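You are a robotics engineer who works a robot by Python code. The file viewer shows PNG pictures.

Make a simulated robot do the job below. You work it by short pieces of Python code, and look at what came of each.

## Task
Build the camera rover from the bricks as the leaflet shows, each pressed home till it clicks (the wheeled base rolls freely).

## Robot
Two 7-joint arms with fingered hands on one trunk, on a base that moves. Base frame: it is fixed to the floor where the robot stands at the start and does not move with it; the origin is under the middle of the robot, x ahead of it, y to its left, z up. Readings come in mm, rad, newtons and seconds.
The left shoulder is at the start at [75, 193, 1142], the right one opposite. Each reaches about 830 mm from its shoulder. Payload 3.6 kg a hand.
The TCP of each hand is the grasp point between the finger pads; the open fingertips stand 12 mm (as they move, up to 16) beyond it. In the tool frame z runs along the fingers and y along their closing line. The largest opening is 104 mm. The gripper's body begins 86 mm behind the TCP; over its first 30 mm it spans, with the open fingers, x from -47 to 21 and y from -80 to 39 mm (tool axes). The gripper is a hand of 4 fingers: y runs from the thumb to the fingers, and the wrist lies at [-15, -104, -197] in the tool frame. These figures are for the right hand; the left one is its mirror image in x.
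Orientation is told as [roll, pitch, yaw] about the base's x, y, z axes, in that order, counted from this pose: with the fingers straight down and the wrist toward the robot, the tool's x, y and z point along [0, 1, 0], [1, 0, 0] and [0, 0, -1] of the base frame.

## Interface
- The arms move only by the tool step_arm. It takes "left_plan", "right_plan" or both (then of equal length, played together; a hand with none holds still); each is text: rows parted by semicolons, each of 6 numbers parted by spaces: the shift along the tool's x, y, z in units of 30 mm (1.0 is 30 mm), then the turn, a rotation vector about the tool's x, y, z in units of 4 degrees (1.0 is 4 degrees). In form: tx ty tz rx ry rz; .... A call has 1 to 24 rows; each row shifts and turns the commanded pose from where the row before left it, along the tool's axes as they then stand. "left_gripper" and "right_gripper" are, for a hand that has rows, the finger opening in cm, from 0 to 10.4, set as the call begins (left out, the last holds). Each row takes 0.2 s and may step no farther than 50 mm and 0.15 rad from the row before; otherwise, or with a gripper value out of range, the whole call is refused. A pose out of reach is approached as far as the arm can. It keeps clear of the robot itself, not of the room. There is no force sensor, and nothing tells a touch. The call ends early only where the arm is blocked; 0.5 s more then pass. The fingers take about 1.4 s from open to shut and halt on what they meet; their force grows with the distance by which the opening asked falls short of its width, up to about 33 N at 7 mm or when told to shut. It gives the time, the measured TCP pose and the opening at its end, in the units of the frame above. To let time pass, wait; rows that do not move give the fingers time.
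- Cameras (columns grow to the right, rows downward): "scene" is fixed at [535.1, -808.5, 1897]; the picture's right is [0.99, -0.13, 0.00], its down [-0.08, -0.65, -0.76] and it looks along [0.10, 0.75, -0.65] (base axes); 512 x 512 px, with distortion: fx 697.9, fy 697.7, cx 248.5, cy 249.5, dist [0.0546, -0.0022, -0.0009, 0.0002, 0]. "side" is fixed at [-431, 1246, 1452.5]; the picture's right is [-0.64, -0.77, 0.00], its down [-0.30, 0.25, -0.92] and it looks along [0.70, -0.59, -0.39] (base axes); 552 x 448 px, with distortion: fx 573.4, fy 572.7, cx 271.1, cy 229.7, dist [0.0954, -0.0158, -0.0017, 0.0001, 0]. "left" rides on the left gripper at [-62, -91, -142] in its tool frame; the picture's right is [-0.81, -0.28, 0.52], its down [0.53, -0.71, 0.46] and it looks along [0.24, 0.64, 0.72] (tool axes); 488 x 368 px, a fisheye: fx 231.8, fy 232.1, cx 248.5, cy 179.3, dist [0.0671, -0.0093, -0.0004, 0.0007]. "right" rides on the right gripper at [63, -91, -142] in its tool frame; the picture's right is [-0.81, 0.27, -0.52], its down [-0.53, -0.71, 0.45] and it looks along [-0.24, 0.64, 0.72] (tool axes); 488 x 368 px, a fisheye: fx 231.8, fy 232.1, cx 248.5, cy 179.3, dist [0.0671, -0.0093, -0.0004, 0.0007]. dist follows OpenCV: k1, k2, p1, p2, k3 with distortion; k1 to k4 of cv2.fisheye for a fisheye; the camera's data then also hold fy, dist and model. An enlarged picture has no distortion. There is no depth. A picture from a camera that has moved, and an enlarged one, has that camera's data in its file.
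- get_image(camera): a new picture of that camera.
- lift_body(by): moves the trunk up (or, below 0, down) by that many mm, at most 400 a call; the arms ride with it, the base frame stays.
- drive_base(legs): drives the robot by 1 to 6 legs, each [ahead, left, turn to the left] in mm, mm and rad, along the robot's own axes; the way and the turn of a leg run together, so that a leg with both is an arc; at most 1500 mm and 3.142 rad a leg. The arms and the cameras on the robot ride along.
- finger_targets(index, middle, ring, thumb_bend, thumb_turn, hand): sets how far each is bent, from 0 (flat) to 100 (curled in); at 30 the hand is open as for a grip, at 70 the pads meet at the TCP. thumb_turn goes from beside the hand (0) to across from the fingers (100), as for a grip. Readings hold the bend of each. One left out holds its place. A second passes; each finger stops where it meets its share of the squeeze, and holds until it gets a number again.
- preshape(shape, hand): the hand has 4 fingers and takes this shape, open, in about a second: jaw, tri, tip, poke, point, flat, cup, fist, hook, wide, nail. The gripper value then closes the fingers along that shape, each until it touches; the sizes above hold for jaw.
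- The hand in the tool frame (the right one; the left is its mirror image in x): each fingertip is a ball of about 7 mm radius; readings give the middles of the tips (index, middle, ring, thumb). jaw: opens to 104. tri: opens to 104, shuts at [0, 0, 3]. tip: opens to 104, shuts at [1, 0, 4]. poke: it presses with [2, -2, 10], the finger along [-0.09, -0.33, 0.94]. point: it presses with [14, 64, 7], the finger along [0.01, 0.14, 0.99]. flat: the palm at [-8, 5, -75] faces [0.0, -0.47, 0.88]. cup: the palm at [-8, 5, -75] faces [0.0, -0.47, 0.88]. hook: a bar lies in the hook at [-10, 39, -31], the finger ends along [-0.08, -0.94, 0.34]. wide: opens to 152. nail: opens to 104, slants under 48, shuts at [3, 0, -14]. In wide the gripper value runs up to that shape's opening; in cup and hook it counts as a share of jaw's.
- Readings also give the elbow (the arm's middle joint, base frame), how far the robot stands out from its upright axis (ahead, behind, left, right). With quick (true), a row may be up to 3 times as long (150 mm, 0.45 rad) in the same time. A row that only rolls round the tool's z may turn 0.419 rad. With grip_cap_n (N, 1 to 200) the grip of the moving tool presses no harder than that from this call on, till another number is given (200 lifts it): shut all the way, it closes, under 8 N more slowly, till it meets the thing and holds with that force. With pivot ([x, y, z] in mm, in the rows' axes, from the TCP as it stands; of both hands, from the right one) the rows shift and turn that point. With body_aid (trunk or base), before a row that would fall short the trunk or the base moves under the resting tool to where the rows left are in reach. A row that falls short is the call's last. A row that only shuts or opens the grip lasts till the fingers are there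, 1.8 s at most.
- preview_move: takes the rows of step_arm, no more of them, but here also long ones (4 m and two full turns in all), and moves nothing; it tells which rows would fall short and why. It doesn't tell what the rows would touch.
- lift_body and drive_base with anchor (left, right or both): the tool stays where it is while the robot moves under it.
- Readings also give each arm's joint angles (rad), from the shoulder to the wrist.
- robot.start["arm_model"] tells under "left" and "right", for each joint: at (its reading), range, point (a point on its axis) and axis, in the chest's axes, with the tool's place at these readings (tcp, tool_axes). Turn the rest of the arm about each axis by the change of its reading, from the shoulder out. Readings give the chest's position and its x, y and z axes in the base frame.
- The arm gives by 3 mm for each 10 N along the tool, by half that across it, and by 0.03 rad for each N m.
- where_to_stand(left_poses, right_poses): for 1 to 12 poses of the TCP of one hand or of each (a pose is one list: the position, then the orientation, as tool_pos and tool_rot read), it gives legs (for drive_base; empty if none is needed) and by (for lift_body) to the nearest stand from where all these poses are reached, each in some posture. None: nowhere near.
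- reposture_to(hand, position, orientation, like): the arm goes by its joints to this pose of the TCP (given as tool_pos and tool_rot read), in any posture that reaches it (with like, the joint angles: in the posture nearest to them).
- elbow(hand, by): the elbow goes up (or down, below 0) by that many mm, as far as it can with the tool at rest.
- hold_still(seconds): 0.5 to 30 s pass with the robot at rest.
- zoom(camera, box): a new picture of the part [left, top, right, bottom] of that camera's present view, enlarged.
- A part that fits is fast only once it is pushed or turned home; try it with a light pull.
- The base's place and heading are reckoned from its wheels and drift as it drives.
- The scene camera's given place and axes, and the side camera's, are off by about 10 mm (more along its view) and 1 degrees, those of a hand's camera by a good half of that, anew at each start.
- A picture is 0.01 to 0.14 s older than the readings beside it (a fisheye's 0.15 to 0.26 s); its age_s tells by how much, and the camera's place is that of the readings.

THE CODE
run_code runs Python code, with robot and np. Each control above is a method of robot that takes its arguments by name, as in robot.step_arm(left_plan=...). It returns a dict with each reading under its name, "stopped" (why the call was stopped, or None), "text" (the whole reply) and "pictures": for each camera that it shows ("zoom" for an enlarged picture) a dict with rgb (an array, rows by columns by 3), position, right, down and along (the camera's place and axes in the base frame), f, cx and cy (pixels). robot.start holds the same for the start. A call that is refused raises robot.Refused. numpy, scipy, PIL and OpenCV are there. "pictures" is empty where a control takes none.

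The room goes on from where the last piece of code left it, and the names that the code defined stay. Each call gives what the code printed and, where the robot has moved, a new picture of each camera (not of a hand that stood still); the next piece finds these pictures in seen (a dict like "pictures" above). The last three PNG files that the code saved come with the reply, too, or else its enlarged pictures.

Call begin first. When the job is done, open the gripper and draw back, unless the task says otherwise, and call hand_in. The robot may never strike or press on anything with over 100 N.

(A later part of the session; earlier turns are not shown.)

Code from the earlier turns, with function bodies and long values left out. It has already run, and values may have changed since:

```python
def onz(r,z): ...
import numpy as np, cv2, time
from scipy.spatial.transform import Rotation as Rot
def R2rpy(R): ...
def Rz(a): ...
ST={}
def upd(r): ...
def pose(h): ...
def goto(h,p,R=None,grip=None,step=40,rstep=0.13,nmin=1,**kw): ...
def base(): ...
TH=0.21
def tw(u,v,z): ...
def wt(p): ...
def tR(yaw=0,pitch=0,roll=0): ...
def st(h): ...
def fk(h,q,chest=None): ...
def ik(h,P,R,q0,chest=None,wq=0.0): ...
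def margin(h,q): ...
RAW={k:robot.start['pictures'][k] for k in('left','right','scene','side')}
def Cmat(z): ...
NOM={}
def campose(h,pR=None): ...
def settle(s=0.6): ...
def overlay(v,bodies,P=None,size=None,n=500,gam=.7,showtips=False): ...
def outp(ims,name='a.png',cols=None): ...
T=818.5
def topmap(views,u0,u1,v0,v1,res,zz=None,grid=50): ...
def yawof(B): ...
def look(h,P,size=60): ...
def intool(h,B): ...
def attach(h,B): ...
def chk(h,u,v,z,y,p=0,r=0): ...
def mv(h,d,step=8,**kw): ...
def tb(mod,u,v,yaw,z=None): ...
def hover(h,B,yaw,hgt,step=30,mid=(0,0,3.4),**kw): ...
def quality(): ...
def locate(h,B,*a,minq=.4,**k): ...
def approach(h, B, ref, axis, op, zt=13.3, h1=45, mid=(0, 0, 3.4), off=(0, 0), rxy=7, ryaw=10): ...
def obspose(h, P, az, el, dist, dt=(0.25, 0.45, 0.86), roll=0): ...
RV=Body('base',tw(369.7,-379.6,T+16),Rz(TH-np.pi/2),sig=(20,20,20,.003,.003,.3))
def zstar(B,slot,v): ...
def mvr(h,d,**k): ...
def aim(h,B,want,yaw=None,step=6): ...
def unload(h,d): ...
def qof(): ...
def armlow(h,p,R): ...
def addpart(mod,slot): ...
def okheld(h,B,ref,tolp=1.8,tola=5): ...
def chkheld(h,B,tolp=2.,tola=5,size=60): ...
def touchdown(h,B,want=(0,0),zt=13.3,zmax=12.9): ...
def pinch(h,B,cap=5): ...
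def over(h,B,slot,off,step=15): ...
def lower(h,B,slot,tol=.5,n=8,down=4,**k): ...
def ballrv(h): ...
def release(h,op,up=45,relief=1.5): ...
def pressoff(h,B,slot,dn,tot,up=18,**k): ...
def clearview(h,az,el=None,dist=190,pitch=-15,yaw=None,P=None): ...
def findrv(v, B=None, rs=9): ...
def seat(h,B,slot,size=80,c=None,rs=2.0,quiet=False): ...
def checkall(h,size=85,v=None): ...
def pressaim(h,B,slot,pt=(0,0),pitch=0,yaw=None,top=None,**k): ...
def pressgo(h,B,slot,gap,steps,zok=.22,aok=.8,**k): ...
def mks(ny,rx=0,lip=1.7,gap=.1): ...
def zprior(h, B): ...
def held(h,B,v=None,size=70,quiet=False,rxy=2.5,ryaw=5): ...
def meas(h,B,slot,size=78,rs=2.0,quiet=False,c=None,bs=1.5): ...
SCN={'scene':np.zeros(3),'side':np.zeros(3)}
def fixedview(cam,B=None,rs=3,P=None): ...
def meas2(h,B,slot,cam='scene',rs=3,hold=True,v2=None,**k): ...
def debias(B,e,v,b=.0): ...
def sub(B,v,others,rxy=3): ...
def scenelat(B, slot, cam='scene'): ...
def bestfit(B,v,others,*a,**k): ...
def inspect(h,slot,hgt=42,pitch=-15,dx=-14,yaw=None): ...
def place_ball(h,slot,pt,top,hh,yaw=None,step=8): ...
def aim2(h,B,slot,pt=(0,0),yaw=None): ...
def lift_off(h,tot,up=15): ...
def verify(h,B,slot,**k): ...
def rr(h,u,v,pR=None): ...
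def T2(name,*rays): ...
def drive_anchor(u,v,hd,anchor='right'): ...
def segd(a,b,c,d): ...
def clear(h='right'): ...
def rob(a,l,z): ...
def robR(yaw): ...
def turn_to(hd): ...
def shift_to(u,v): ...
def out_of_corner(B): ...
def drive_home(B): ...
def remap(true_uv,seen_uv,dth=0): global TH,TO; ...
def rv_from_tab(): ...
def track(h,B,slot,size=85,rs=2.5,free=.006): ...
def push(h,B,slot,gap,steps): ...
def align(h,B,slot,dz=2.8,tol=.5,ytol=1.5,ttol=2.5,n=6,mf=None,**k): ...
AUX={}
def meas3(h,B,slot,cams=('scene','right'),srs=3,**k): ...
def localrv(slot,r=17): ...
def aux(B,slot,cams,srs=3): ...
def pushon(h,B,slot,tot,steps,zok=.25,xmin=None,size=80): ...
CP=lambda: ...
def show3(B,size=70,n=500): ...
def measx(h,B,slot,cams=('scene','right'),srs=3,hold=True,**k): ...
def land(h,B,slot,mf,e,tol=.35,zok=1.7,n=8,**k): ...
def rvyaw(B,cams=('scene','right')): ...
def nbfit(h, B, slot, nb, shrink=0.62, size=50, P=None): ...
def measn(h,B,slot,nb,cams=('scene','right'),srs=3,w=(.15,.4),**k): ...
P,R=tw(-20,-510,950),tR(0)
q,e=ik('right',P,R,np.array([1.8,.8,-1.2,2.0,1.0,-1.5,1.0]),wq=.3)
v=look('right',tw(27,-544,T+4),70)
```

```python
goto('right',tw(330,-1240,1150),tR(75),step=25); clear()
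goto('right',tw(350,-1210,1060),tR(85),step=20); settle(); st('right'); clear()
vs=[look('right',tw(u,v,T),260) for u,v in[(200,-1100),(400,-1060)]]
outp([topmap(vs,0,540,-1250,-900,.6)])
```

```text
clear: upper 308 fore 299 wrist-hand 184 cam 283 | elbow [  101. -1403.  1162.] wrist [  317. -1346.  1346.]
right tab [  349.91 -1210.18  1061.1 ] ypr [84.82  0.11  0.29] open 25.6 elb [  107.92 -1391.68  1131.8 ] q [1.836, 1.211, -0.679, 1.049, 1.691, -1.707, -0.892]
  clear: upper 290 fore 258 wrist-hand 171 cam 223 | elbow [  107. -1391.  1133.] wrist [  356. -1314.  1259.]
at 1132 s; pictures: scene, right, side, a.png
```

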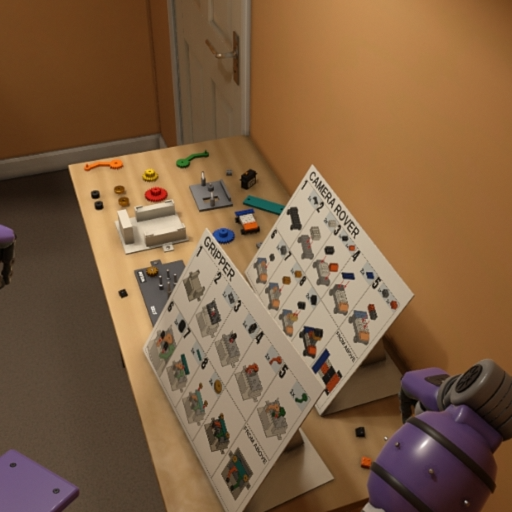

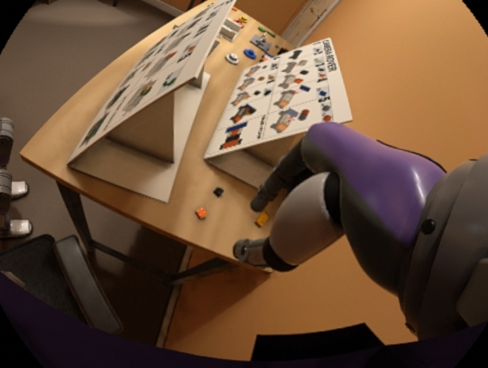

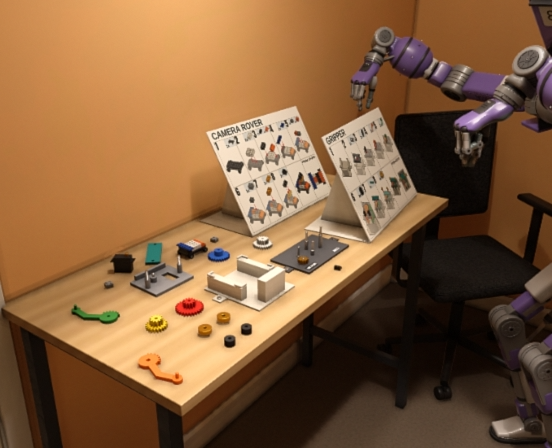

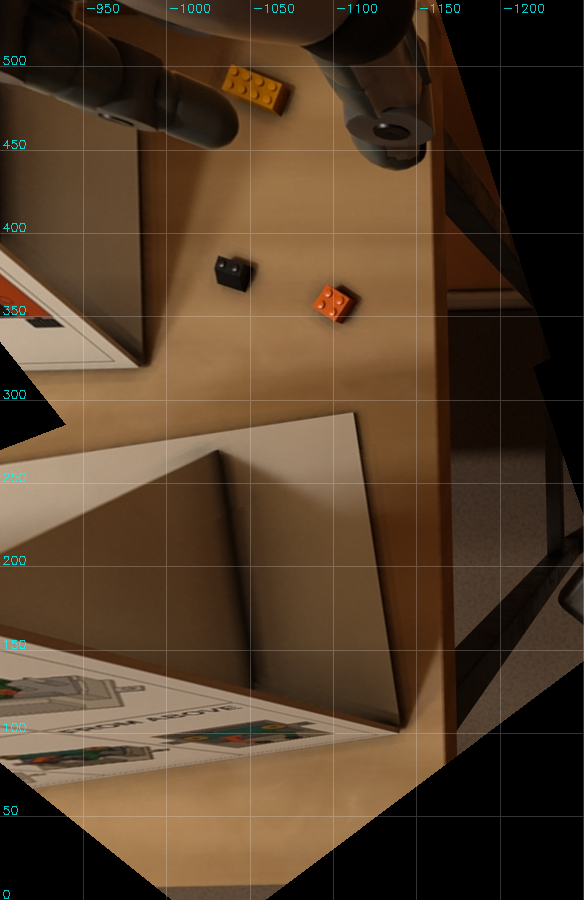

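```python
src='''
EDG=[((70,-1135,820),(205,-1120,1087)),((205,-1120,1087),(150,-715,1087)),((298,-982,820),(435,-982,1087))]
def planclear(h,u,v,z,y,p=0,r=0,stand=None):
    P,R=tw(u,v,z),tR(y,p,r); q=np.array(ST[h+'_joint angles']); p0,Ra=pose(h); rv=Rot.from_matrix(Ra.T@R).as_rotvec()
    c,C=np.array(ST['chest position']),np.array(ST['chest axes']).T
    if stand is not None:
        x,yy,hd=ST['robot x, y, heading']; D=Rz(TH+np.radians(stand[2])-hd); c=tw(stand[0],stand[1],0)+D@(c-[x,yy,0]); C=D@C
    for t in np.linspace(.2,1,5): q,e=ik(h,p0+(P-p0)*t,Ra@Rot.from_rotvec(rv*t).as_matrix(),q,chest=(c,C),wq=.3)
    pts=[wt(x) for x in fk(h,q,(c,C))[2]]; cam=wt(P+R@NOM[h][0])
    print((u,v,z,y,p,r),stand,'err %.1f q4 %.2f marg %.2f'%(e,q[3],margin(h,q).min()),'upper %.0f fore %.0f hand %.0f cam %.0f'%tuple(min(segd(a,b,*e_) for e_ in EDG) for a,b in[(pts[1],pts[3]),(pts[3],pts[5]),(pts[5],wt(P)),(cam,cam)]),'elb',pts[3].round(),'wr',pts[5].round())
def where(): print('robot',wt([*ST['robot x, y, heading'][:2],0]).round(),round(np.degrees(ST['robot x, y, heading'][2]-TH),1))
'''
open('lib39.py','w').write(src); exec(src)
remap((335,-1092),(357,-1101),1.5); where(); st('right')
for stand in(None,(-350,-1200,45),(-335,-1205,60),(-333,-1212,70)):
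    planclear('right',335,-1092,T+12,65,stand=stand)
```

```text
frame [239.14 841.77   0.  ] 0.204764012244017
robot [ -385. -1141.     0.] 39.6
right tab [  325.05 -1200.96  1061.1 ] ypr [83.32  0.11  0.29] open 25.6 elb [   78.39 -1376.06  1131.8 ] q [1.836, 1.211, -0.679, 1.049, 1.691, -1.707, -0.892]
(335, -1092, 830.5, 65, 0, 0) None err 0.0 q4 1.24 marg 1.06 upper 257 fore 127 hand 114 cam 85 elb [   69. -1360.  1049.] wr [  304. -1193.  1028.]
(335, -1092, 830.5, 65, 0, 0) (-350, -1200, 45) err 0.0 q4 1.46 marg 1.06 upper 289 fore 135 hand 114 cam 85 elb [  116. -1408.  1072.] wr [  304. -1193.  1028.]
(335, -1092, 830.5, 65, 0, 0) (-335, -1205, 60) err 0.0 q4 1.64 marg 0.87 upper 277 fore 133 hand 114 cam 85 elb [  136. -1396.  1146.] wr [  304. -1193.  1028.]
(335, -1092, 830.5, 65, 0, 0) (-333, -1212, 70) err 0.0 q4 1.67 marg 0.61 upper 269 fore 132 hand 114 cam 85 elb [  123. -1392.  1134.] wr [  304. -1193.  1028.]
at 1132 s; pictures: none, as the robot has not moved
```

```python
O=tb('b22',335,-1092,60)
goto('right',tw(350,-1150,960),tR(75),step=20,grip=28); clear()
hover('right',O,62,70,step=15); clear(); v=locate('right',O,rxy=8,ryaw=12.5); print(O.desc(),quality())
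v=approach('right',O,62,'x',28,h1=45); clear(); st('right')
outp([overlay(v,[O],n=500,showtips=True)])
```

```text
clear: upper 271 fore 183 wrist-hand 162 cam 114 | elbow [   78. -1367.  1098.] wrist [  337. -1252.  1158.]
  clear: upper 268 fore 115 wrist-hand 109 cam 53 | elbow [   74. -1368.  1075.] wrist [  302. -1190.  1092.]
 fit: ['r/0: 224 of 247']
tab [  336.54 -1091.92   816.93] yaw 55.14 pitch -0.00 roll -0.03 0.9068825910931174
 fit: ['r/0: 199 of 221']
tab [  334.99 -1091.87   817.05] yaw 55.18 pitch -0.02 roll -0.03
 fit: ['r/0: 198 of 223']
tab [  334.7  -1091.99   817.72] yaw 55.20 pitch -0.02 roll -0.06 [ 1.04 -0.72 23.17]
  clear: upper 270 fore 115 wrist-hand 114 cam 67 | elbow [   68. -1372.  1060.] wrist [  290. -1187.  1039.]
right tab [  337.65 -1093.06   841.9 ] ypr [55.42 -0.06  0.  ] open 25.6 elb [   69.35 -1373.37  1059.1 ] q [1.401, 1.161, -0.901, 1.342, 1.449, -0.892, -0.223]
at 1139 s; pictures: scene, right, side, a.png
```

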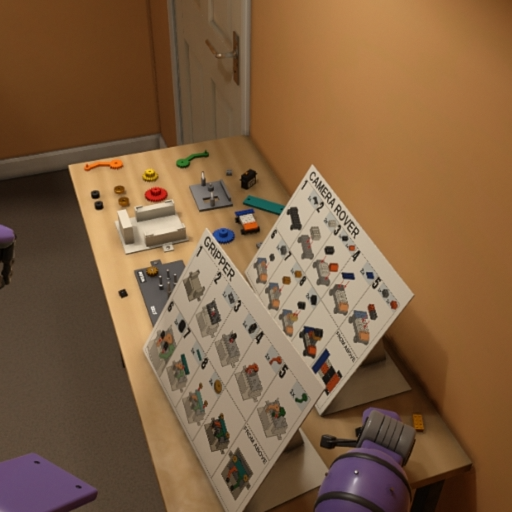

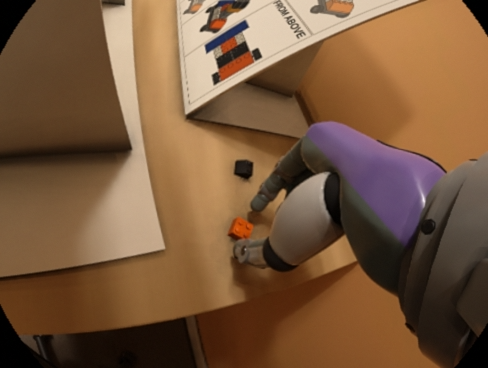

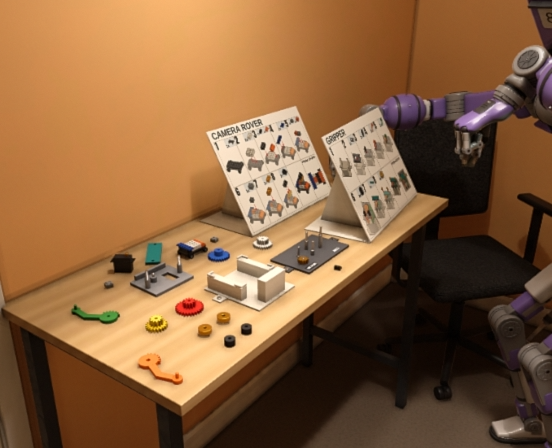

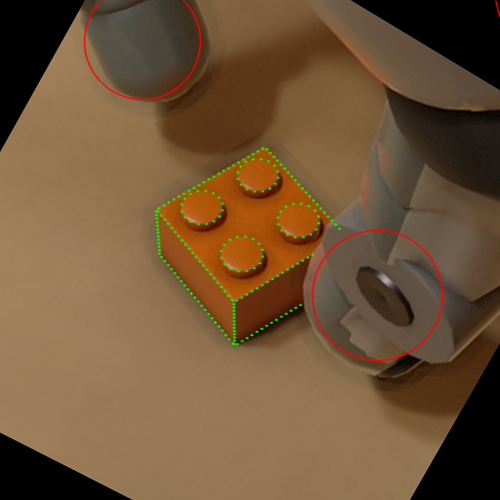

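```python
v=touchdown('right',O,(.5,0),zt=14.3,zmax=13.5); print(ST['right_fingertips'])
im1=overlay(v,[O],n=500,showtips=True)
v=pinch('right',O); outp([im1,overlay(v,[O],n=500,showtips=True)])
```

```text
intool [ 0.53  0.66 15.97]
 intool [ 1.63  0.28 14.4 ]
 intool [-0.43 -0.37 14.03]
 down [-0.64 -0.32 13.73]
 down [-0.33 -0.14 13.76]
 down [ 0.03  1.17 12.83]
[[-0.3, 16.7, 3.1], [-9.0, -3.7, -53.3], [-24.9, -6.7, -60.1], [1.0, -19.1, 2.9]]
 opening 20.7 tips [0.9, 11.9, 1.6] [1.3, -15.1, 2.5]
 held tab [  333.26 -1093.63   818.51] yaw 55.32 pitch -0.09 roll -0.77 [ 0.04 -0.9  12.49] 20.7 q 0.88
 held tab [  335.87 -1092.89   818.68] yaw 55.20 pitch 2.18 roll -1.20 [-0.27 -0.1  12.83] 18.5 q 0.87
at 1149 s; pictures: scene, right, side, a.png
```

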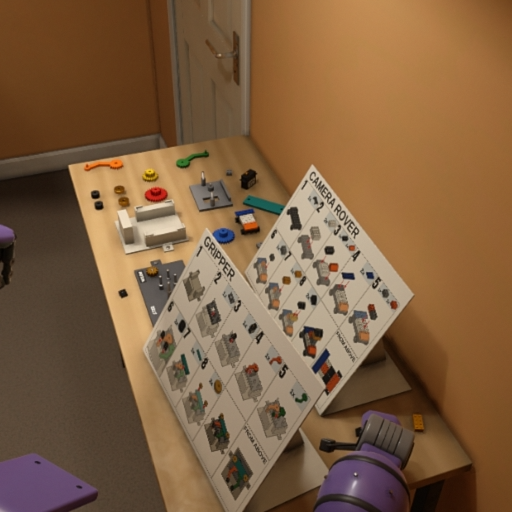

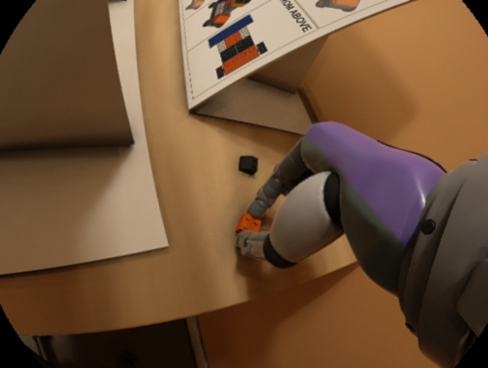

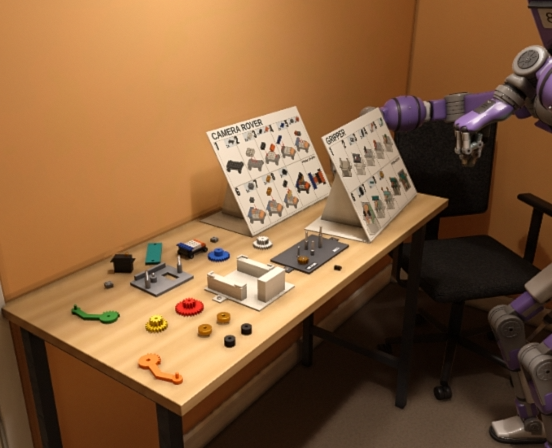

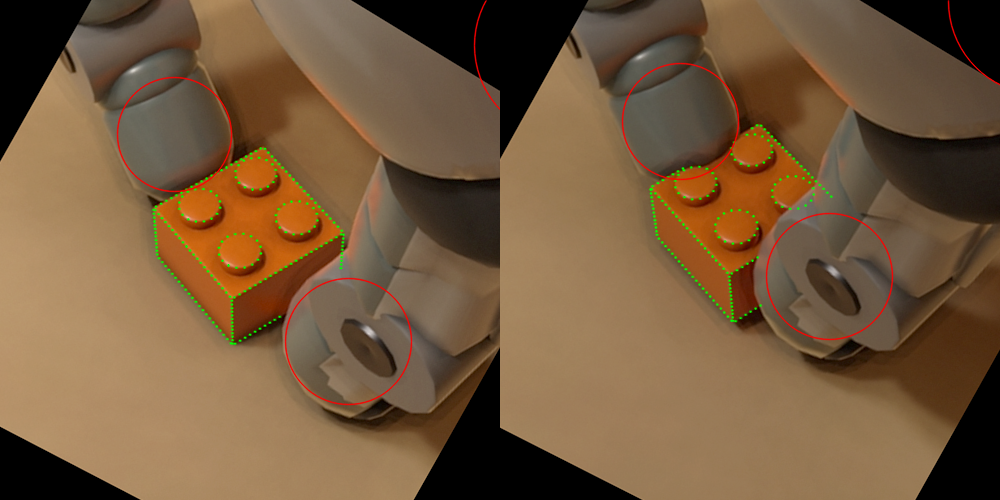

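```python
mv('right',(0,0,8),step=3); v=chkheld('right',O); O.ref=intool('right',O); settle(1.5); v=chkheld('right',O,1.); print(ST['right_fingertips'])
outp([overlay(v,[O],n=500,showtips=True)])
```

```text
held tab [  334.85 -1091.75   828.47] yaw 56.47 pitch 0.01 roll -0.96 [-0.2  -0.   12.83] 19.4 q 0.87
 held tab [  334.85 -1091.75   828.37] yaw 56.47 pitch 0.05 roll -0.98 [-0.2  -0.01 12.83] 19.4 q 0.88
[[1.0, 12.0, 3.5], [-8.2, -1.6, -56.7], [-24.5, -4.7, -63.9], [-0.5, -15.1, 1.9]]
at 1152 s; pictures: scene, right, side, a.png
```

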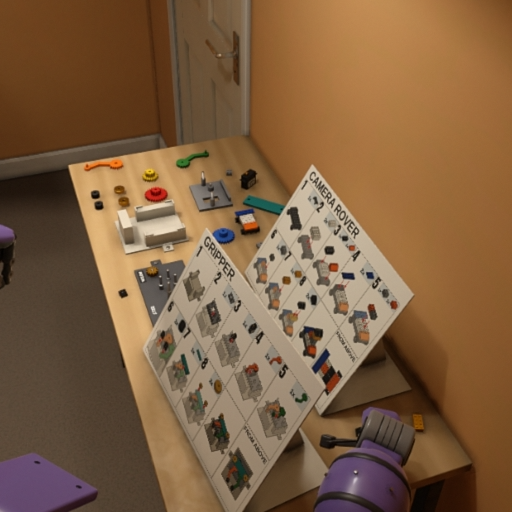

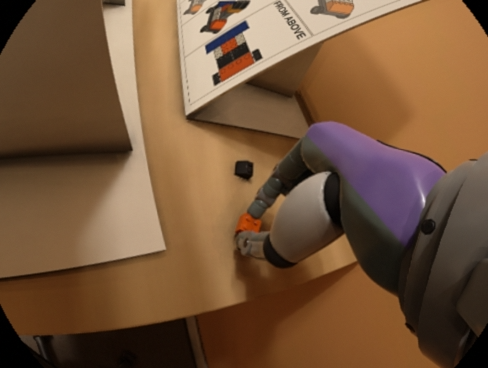

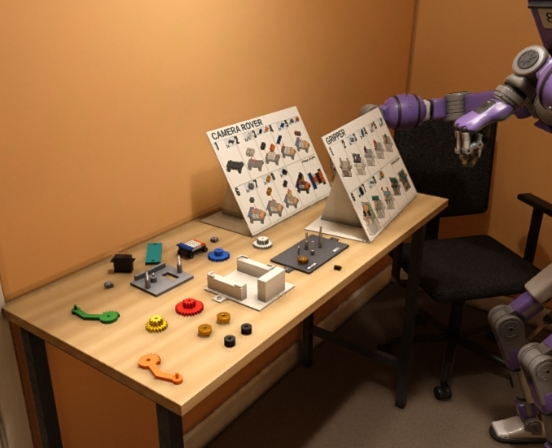

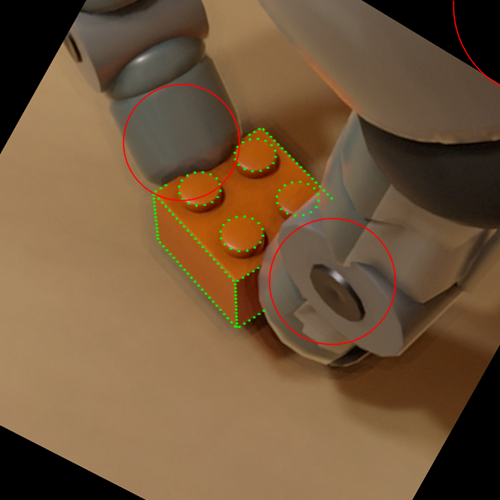

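```python
src='''
def out2(B):
    goto('right',tw(380,-1110,865),tR(72),step=12); goto('right',tw(380,-1130,920),tR(85),step=18); clear(); settle(.5); chkheld('right',B)
    goto('right',tw(340,-1200,1060),tR(85),step=20); goto('right',tw(300,-1200,1170),tR(80),step=20); clear()
    goto('right',rob(450,-260,1170),robR(15),step=20); settle(); chkheld('right',B); clear(); st('right')
def home2(B):
    shift_to(-440,-1030); shift_to(-440,-300); settle(); chkheld('right',B); turn_to(0); shift_to(-250,-300); settle(); chkheld('right',B); st('right')
'''
open('lib40.py','w').write(src); exec(src)
out2(O)
```

```text
clear: upper 193 fore 148 wrist-hand 150 cam 139 | elbow [  103. -1290.  1095.] wrist [  386. -1235.  1116.]
 held tab [  379.42 -1129.6    904.7 ] yaw 86.22 pitch -0.19 roll -0.96 [-0.56  0.37 13.4 ] 19.5 q 0.87
  clear: upper 284 fore 273 wrist-hand 145 cam 276 | elbow [   82. -1360.  1176.] wrist [  295. -1304.  1364.]
 held tab [  128.96 -1053.28  1155.57] yaw 54.85 pitch -0.25 roll -0.08 [-0.95  1.03 15.03] 14.5 q 0.74
Traceback (most recent call last):
  File "code194", line 10, in <module>
    out2(O)
    ~~~~^^^
RuntimeError: grip changed
at 1163 s; pictures: scene, right, side, a.png
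```

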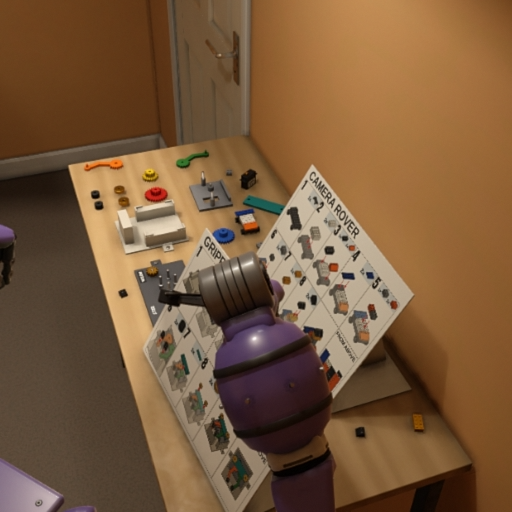

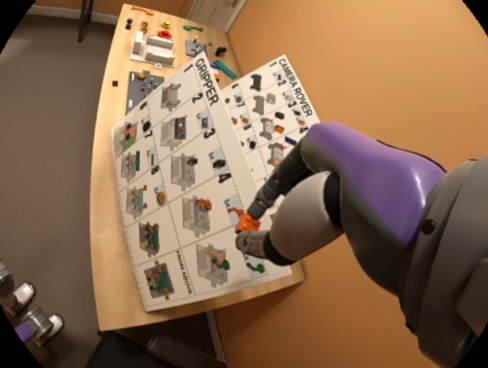

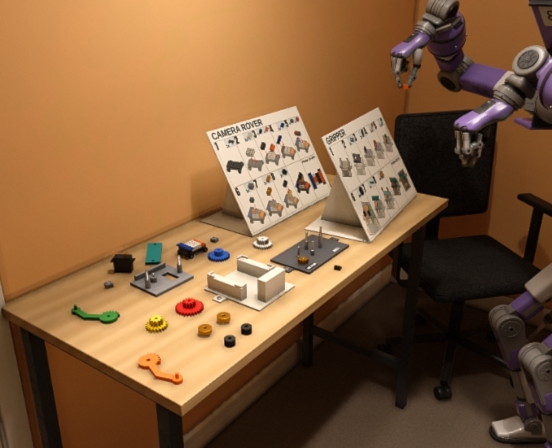

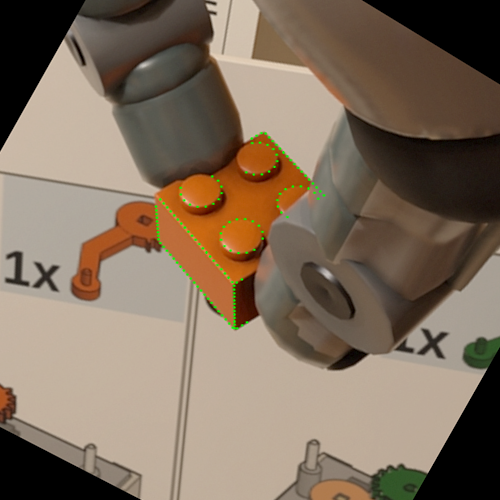

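```python
src='''
def okheld(h,B,ref,tolp=1.8,tola=5):
    t=intool(h,B); d=t-ref; s=t-NOM[h][0]; s/=np.linalg.norm(s); lat=d-(d@s)*s; tilt=np.degrees(np.arccos(min(1,B.R[2,2]))); print(' held',B.desc(),t,'lat %.1f'%np.linalg.norm(lat),ST[h+'_opening'],'q %.2f'%quality())
    if np.linalg.norm(lat)>tolp or abs(d@s)>5 or tilt>tola or quality()<.4: raise RuntimeError('grip changed')
'''
open('lib41.py','w').write(src); exec(src)
chkheld('right',O,1.2); print(ST['right_fingertips']); clear(); st('right')
home2(O)
vs=[look('right',tw(300,-330,T),300),look('right',tw(400,-400,T),200)]
outp([topmap(vs,180,540,-560,-160,.5)])
```

```text
held tab [  128.94 -1053.31  1155.62] yaw 54.83 pitch -0.30 roll -0.11 [-0.95  1.   14.98] lat 0.2 14.5 q 0.73
[[1.0, 12.0, 3.5], [-8.2, -1.6, -56.7], [-24.5, -4.7, -63.9], [1.0, -14.2, 2.8]]
  clear: upper 280 fore 255 wrist-hand 108 cam 291 | elbow [   85. -1359.  1168.] wrist [   81. -1151.  1369.]
right tab [  129.3 -1054.7  1171.6] ypr [54.67 -0.11  0.17] open 14.5 elb [   85.71 -1359.5   1167.5 ] q [2.119, 1.15, -0.764, 2.002, 1.567, -1.775, 0.559]
robot [ -436. -1026.     0.] 39.7
robot [-444. -293.    0.] 39.0
 held tab [  71.34 -215.37 1155.25] yaw 55.02 pitch -0.95 roll -1.44 [-0.89  0.53 14.45] lat 0.4 14.5 q 0.82
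robot [-246. -300.    0.] -1.0
 held tab [ 199.13 -571.38 1155.14] yaw 15.54 pitch 2.23 roll -1.45 [-1.65  1.09 15.06] lat 0.5 13.5 q 0.78
right tab [ 198.19 -572.02 1171.2 ] ypr [13.88 -0.29  0.17] open 13.5 elb [ -34.04 -774.02 1166.9 ] q [2.119, 1.15, -0.764, 2.002, 1.567, -1.775, 0.559]
at 1175 s; pictures: scene, right, left, side, a.png
```

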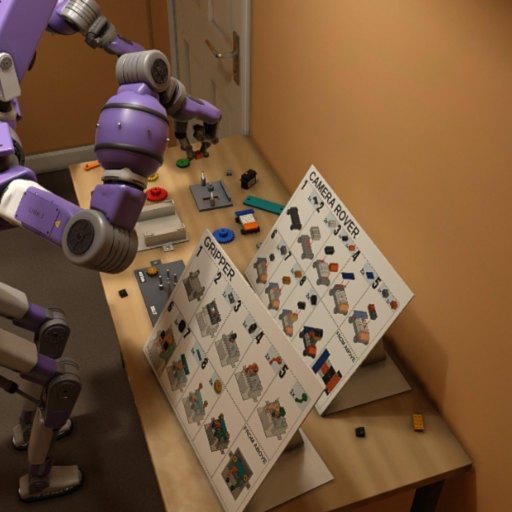

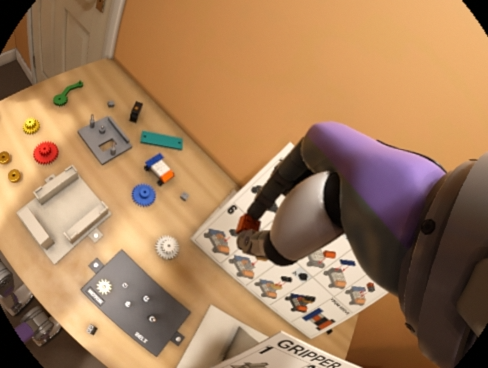

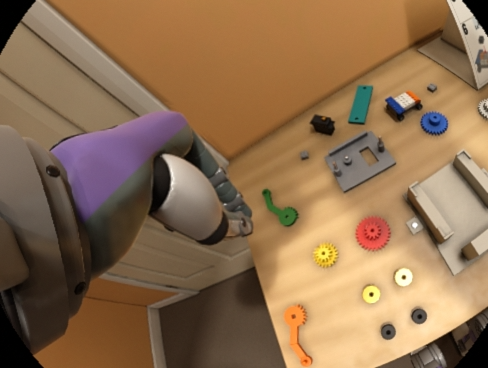

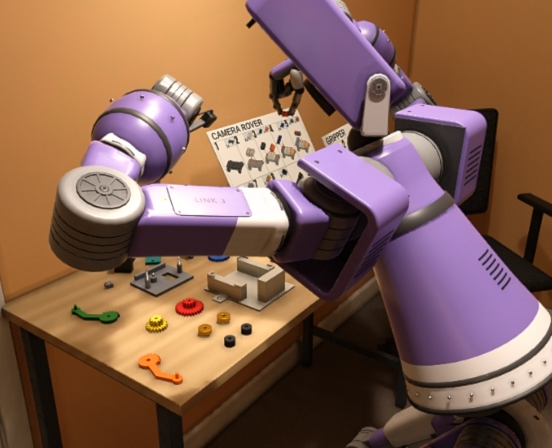

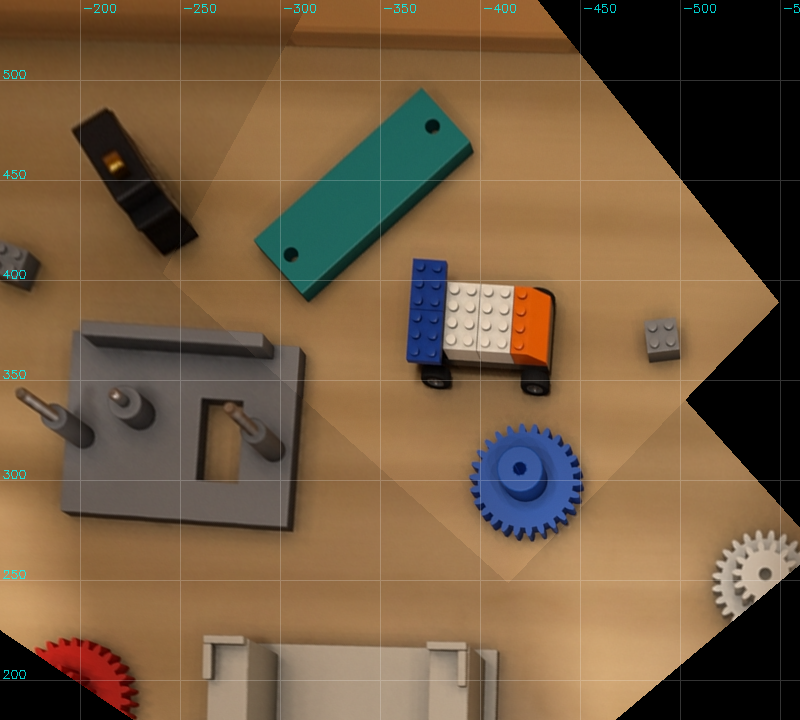

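```python
remap((272,-302),(274,-306),-1.3); rv_from_tab(); where()
v=look('right',RV.p+[0,0,8],130); q=findrv(v,None,12); print(q,wt(RV.p),yawof(RV))
EDG.append(((27,-727,820),(160,-710,1087))); EDG.append(((300,-560,820),(435,-560,1087)))
for stand in(None,(-215,-260,0),(-215,-200,0)):
    planclear('right',374,-393,T+45,-1,stand=stand)
st('left')
outp([overlay(v,[RV],n=500)])
```

```text
frame [247.45 845.64   0.  ] 0.1820747319680907
robot [-248. -307.    0.] 0.3
0.6935036091060522 [ 367.47 -399.61  833.42] -92.65521748784828
(374, -393, 863.5, -1, 0, 0) None err 0.0 q4 1.61 marg 0.65 upper 89 fore 89 hand 163 cam 252 elb [  92. -634. 1036.] wr [ 269. -406. 1061.]
(374, -393, 863.5, -1, 0, 0) (-215, -260, 0) err 0.0 q4 1.80 marg 0.65 upper 88 fore 88 hand 163 cam 252 elb [  93. -634. 1034.] wr [ 269. -406. 1061.]
(374, -393, 863.5, -1, 0, 0) (-215, -200, 0) err 0.0 q4 1.81 marg 0.70 upper 123 fore 123 hand 163 cam 252 elb [  65. -611. 1045.] wr [ 269. -406. 1061.]
left tab [ 181.26  -98.79 1079.3 ] ypr [1.54 0.17 0.23] open 0.1 elb [ -43.01  162.13 1201.2 ] q [2.499, 1.185, -1.475, 2.351, 1.412, -1.559, 1.18]
at 1175 s; pictures: a.png
```

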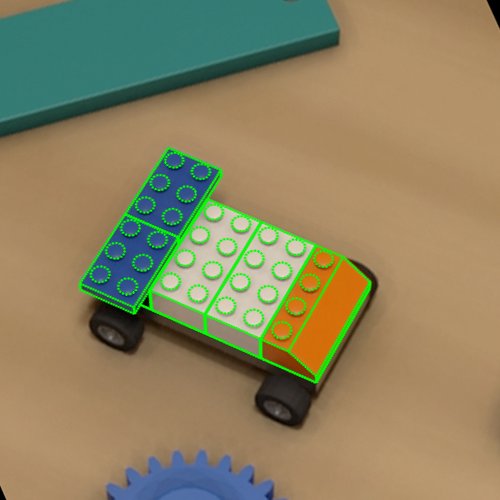

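```python
r=RAW['scene']; 
for px in[(30,187),(155,152)]:
    d=Cmat(r)@np.array([(px[0]-r['cx'])/r['f'],(px[1]-r['cy'])/r['f'],1]); print(wt(onz((np.array(r['position']),d),0)).round())
shift_to(-225,-205); settle(.5); chkheld('right',O)
goto('right',tw(300,-420,1020),tR(5),step=20); settle(.5); st('right'); chkheld('right',O)
v=look('right',RV.p+[0,0,8],130); q=findrv(v,None,12); print(q,wt(RV.p),yawof(RV))
def clr(h='right'):
    p,R,pts,_=fk(h,ST[h+'_joint angles']); pts=[wt(x) for x in pts]; cam=wt(campose(h)[0])
    print('  clear: upper %.0f fore %.0f hand %.0f cam %.0f | elbow'%tuple(min(segd(a,b,*e) for e in EDG) for a,b in[(pts[1],pts[3]),(pts[3],pts[5]),(pts[5],wt(p)),(cam,cam)]),pts[3].round(),'wrist',pts[5].round())
clr(); planclear('right',368,-391,T+45,-2)
```

```text
[-172. 1151.    0.]
[ 443. 1265.    0.]
robot [-222. -205.    0.] 0.4
 held tab [ 226.01 -465.93 1155.75] yaw 16.40 pitch 0.50 roll -1.27 [-1.34  0.69 14.85] lat 0.5 12.3 q 0.81
right tab [ 299.85 -419.46 1018.3 ] ypr [ 4.92  0.17 -0.06] open 12.3 elb [  26.91 -654.33 1110.6 ] q [1.84, 1.045, -0.995, 2.072, 1.129, -1.52, 0.834]
 held tab [ 300.54 -418.83 1002.17] yaw 6.07 pitch 0.99 roll -1.23 [-1.41  0.89 15.13] lat 0.5 12.3 q 0.78
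0.8106904231625836 [ 366.97 -399.61  834.17] -92.84973086219495
  clear: upper 137 fore 136 hand 167 cam 314 | elbow [  29. -654. 1111.] wrist [ 197. -443. 1216.]
(368, -391, 863.5, -2, 0, 0) None err 0.0 q4 1.80 marg 0.71 upper 126 fore 126 hand 166 cam 257 elb [  61. -609. 1043.] wr [ 263. -402. 1061.]
at 1181 s; pictures: scene, right, left, side, 2422_zoom.png, 2425_zoom.png, 2426_zoom.png
```

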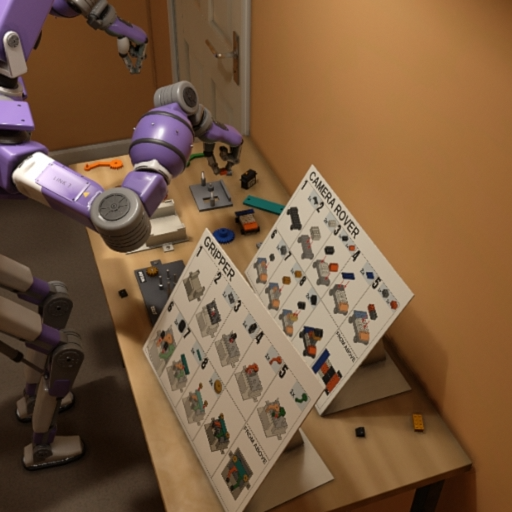

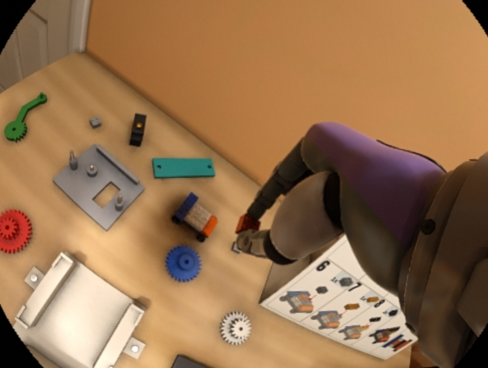

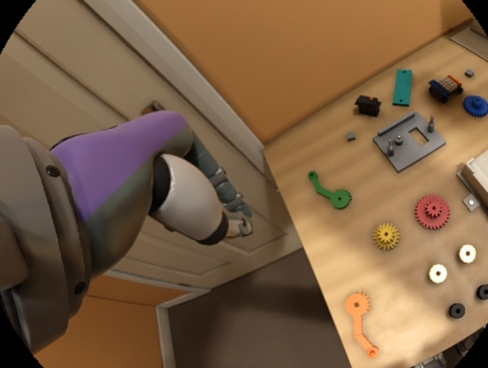

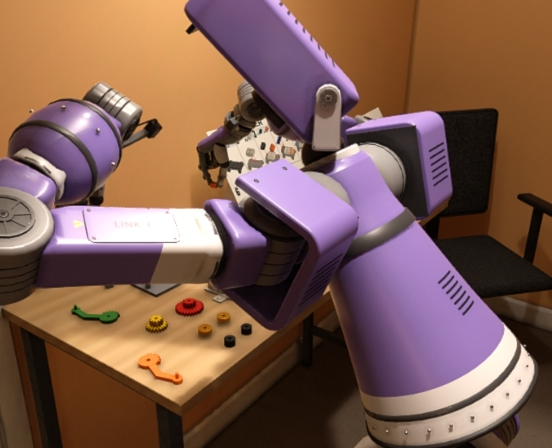

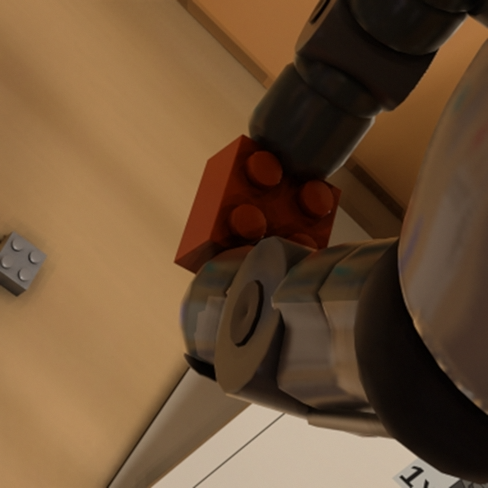

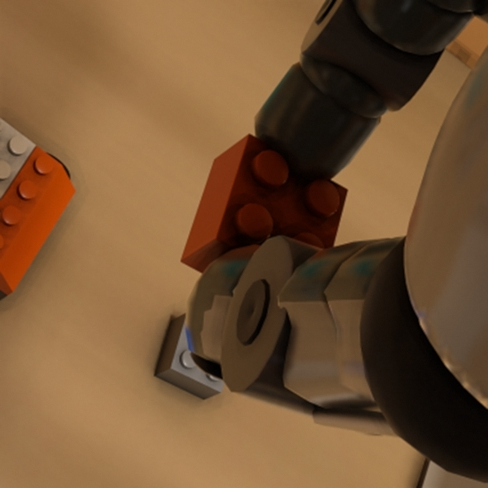

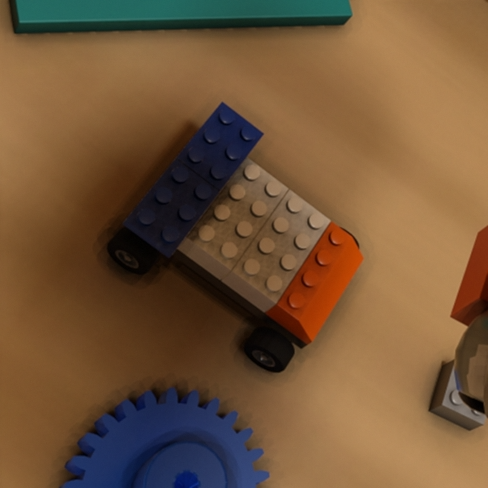

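```python
def relabel(B,h,deg):
    B.R=B.R@Rz(np.radians(deg)); attach(h,B)
relabel(O,'right',-90); print(O.desc())
SL=(-8,0,9.6)
over('right',O,SL,(2,0,45),step=18); clr(); over('right',O,SL,(2,0,16),step=10); clr(); st('right')
CP=lambda: RV.p+RV.R@np.array([-6,0,12])
e=meas('right',O,SL,size=85,c=CP(),rs=4)
P=RV.p+RV.R@np.array([-8,0,12])
for az,el,dist in[(-75,30,300),(-60,30,300),(-85,35,300)]:
    p,R,d=obspose('left',P,az,el,dist); print(az,el,dist,d); chk('left',*[float(x) for x in d])
outp([overlay(LV,[RV,O],n=600,gam=.5),look('scene',P-SCN['scene'],100).virt(P-SCN['scene'],100,600,.55).rgb])
```

```text
tab [ 300.54 -418.83 1002.17] yaw -83.91 pitch -1.23 roll -0.99
  clear: upper 124 fore 124 hand 163 cam 268 | elbow [  60. -616. 1059.] wrist [ 256. -407. 1101.]
  clear: upper 125 fore 125 hand 162 cam 261 | elbow [  57. -613. 1045.] wrist [ 258. -406. 1069.]
right tab [ 366.05 -395.15  875.3 ] ypr [-3.79 -0.86  0.97] open 12.3 elb [  58.39 -610.4  1048.1 ] q [1.607, 0.85, -1.152, 1.827, 0.733, -1.302, 1.016]
err [ 1.49 -0.48 16.83] rpy [-0.5 -0.   0.1] z* [ 1.2  -0.88 17.5 ] q 0.84 0.80 RV [ 366.8 -400.3  833.6] -92.5 intool [-1.   0.3 14.3] 12.3
-75 30 300 (np.float64(433.0), np.float64(-238.0), np.float64(921.0), np.float64(-58.0), np.float64(-31.0), 0)
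left (433.0, -238.0, 921.0, -58.0, -31.0, 0.0) err 0.0 q [ 1.73  0.5  -1.29  1.32  1.76 -0.46 -0.57] marg 0.90 elb [ 119.  113. 1044.] | every row is in reach
-60 30 300 (np.float64(391.0), np.float64(-226.0), np.float64(921.0), np.float64(-43.0), np.float64(-31.0), 0)
left (391.0, -226.0, 921.0, -43.0, -31.0, 0.0) err 0.0 q [ 1.88  0.65 -1.62  1.74  0.46 -0.41  1.  ] marg 0.77 elb [ 107.  156. 1083.] | every row is in reach
-85 35 300 (np.float64(460.0), np.float64(-257.0), np.float64(929.0), np.float64(-67.0), np.float64(-26.0), 0)
left (460.0, -257.0, 929.0, -67.0, -26.0, 0.0) err 0.0 q [ 1.77  0.26 -1.13  0.9   1.91 -0.8  -0.93] marg 0.66 elb [ 144.   44. 1054.] | every row is in reach
at 1186 s; pictures: scene, right, side, a.png
```

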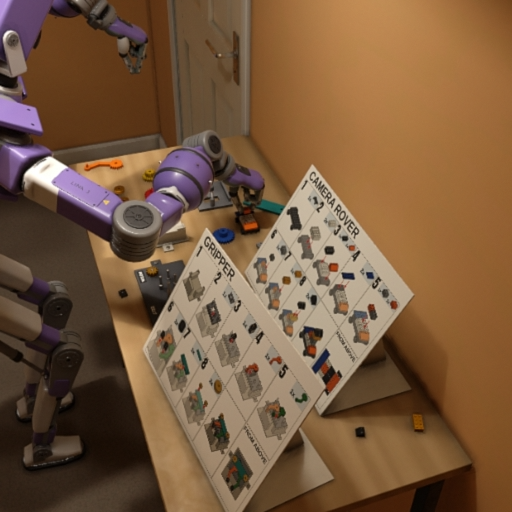

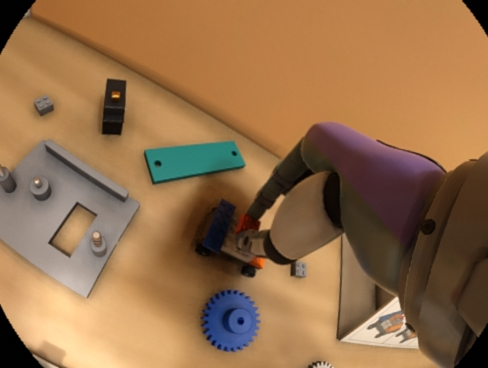

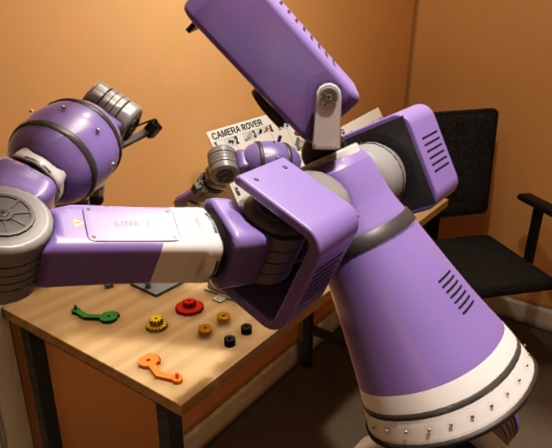

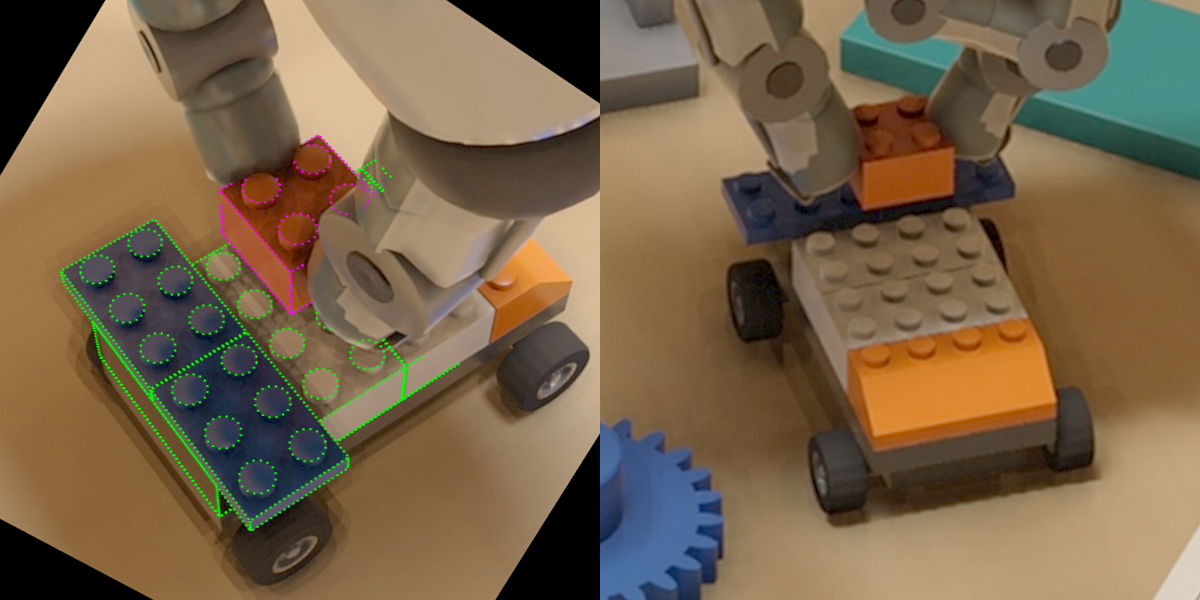

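```python
kw=dict(cams=('scene',),size=80,c=CP())
e=meas3('right',O,SL,srs=22,**kw); e=meas3('right',O,SL,**kw); print(SCN['scene'])
def show3(B,size=70,n=500,cams=('scene',)): outp([overlay(LV,[RV,B],n=n,gam=.5)]+[overlay(AUX[c],[RV,B],P=(B.p+RV.p)/2+[0,0,4],n=n,gam=.55,size=size) for c in cams])
show3(O,n=600)
```

```text
ERR [ 1.31 -0.57 17.16] rpy [-0.5  0.1  0. ] z* [ 1.16 -0.85 17.49] mono [ 1.6 -0.2 16.4]  | scene [ 1.29 -0.51 17.23] miss 0.29 q 0.75 0.56 in [-1.1  0.4 14.5]
ERR [ 1.26 -0.63 17.24] rpy [-0.6  0.1  0. ] z* [ 1.15 -0.85 17.46] mono [ 1.6 -0.2 16.4]  | scene [ 1.24 -0.58 17.3 ] miss 0.27 q 0.73 0.56 in [-1.1  0.4 14.4]
[-24.95  -1.52   0.74]
at 1186 s; pictures: a.png
```

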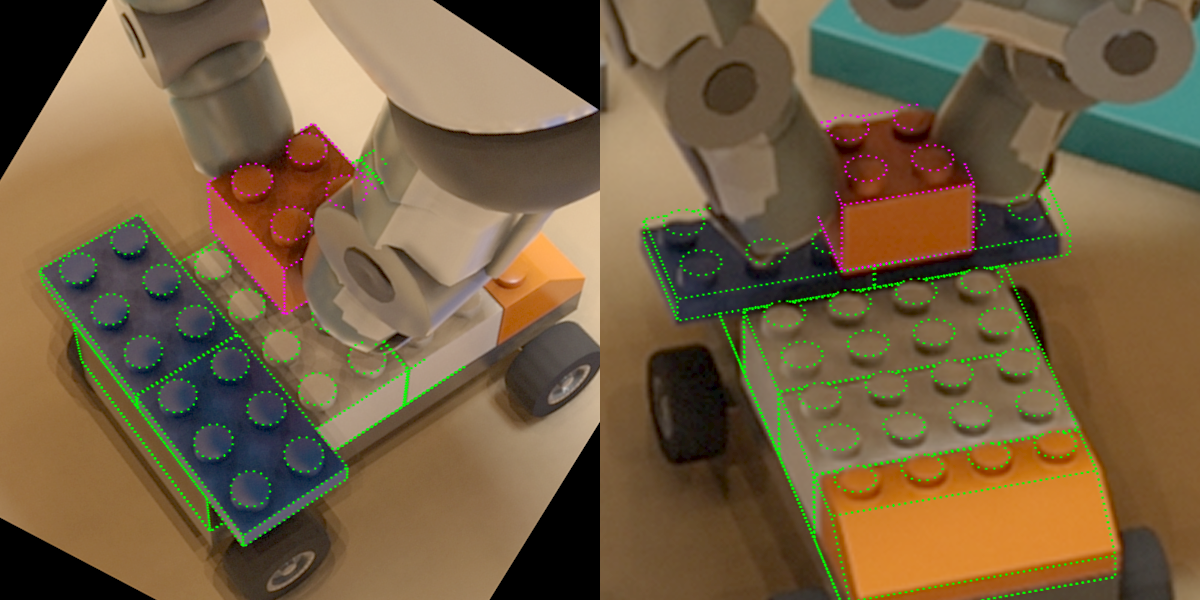

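```python
mvr('right',np.r_[1.5-e[0],-e[1],6.5-e[2]],step=4); e=meas3('right',O,SL,**kw)
mvr('right',np.r_[1.1-e[0],-e[1],2.9-e[2]],step=3); e=meas3('right',O,SL,**kw)
show3(O,n=600)
```

```text
ERR [1.27 0.26 6.27] rpy [-0.4 -0.1 -0. ] z* [ 0.68 -0.5   7.63] mono [1.5 0.6 5.7]  | scene [1.27 0.19 6.26] miss 0.23 q 0.74 0.49 in [-1.   0.2 14.1]
ERR [ 1.21 -0.2   2.66] rpy [-0.  -0.2  0.2] z* [ 0.85 -0.62  3.48] mono [1.6 0.4 1.8]  | scene [ 1.21 -0.31  2.65] miss 0.34 q 0.85 0.53 in [-1.1  0.6 14.5]
at 1188 s; pictures: scene, right, side, a.png
```

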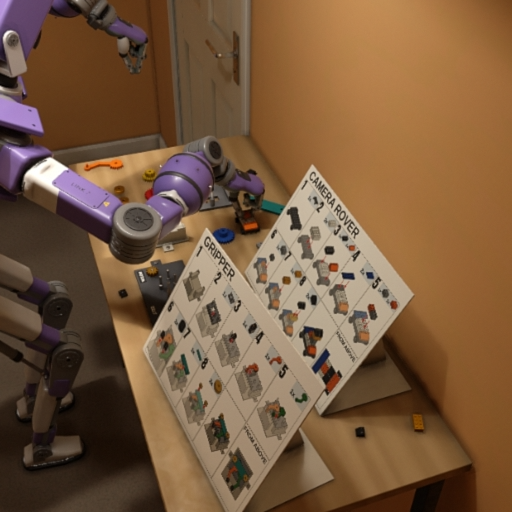

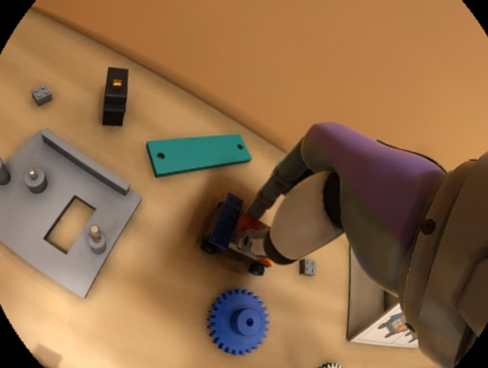

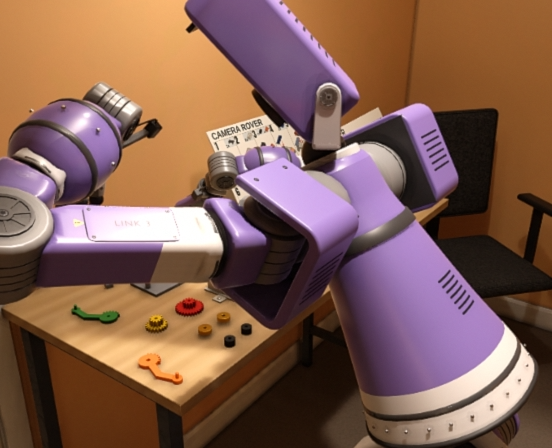

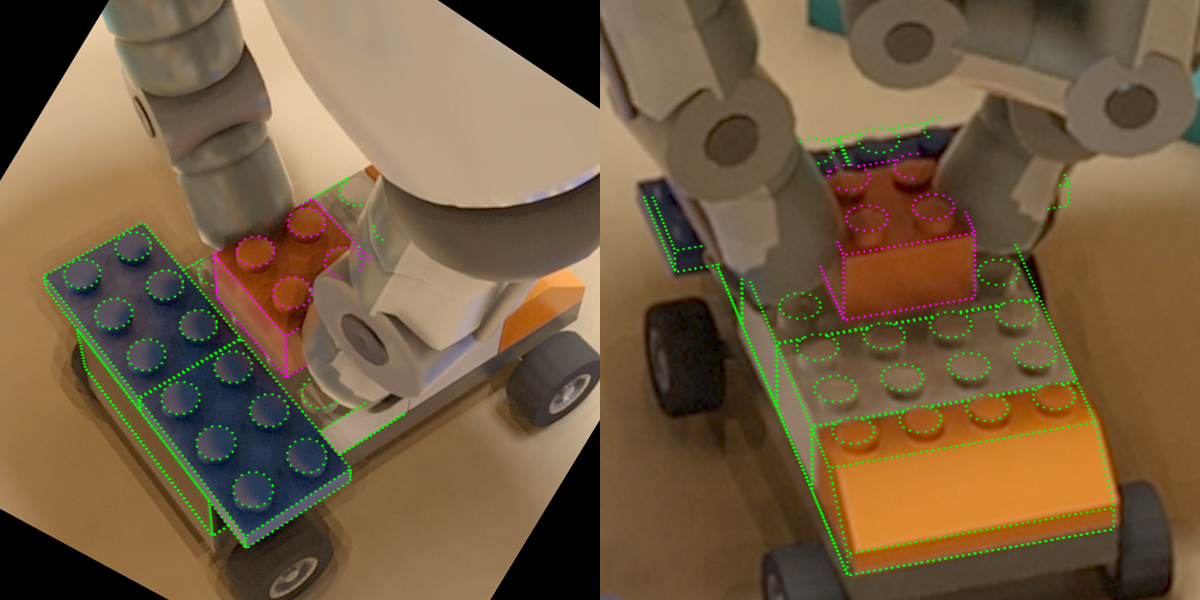

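```python
mvr('right',np.r_[-e[0],-e[1],-.3]); e=meas3('right',O,SL,**kw)
ok,e=land('right',O,SL,meas3,e,n=3,tol=.35,zok=1.8,**kw); print(ok); show3(O,n=600)
```

```text
ERR [-0.08 -0.01  2.76] rpy [-0.1  0.8  0.3] z* [-0.08  0.06  2.76] mono [-0.2 -0.1  3. ]  | scene [-0.07 -0.08  2.71] miss 0.29 q 0.79 0.53 in [-0.5 -0.1 13.6]
ERR [0.17 0.17 1.58] rpy [ 1.2 -1.   0.2] z* [-0.02  0.01  1.98] mono [ 1.1  1.5 -0.5]  | scene [0.16 0.   1.6 ] miss 0.48 q 0.85 0.52 in [-1.8  1.7 15.7]
True
at 1191 s; pictures: scene, side, a.png
```

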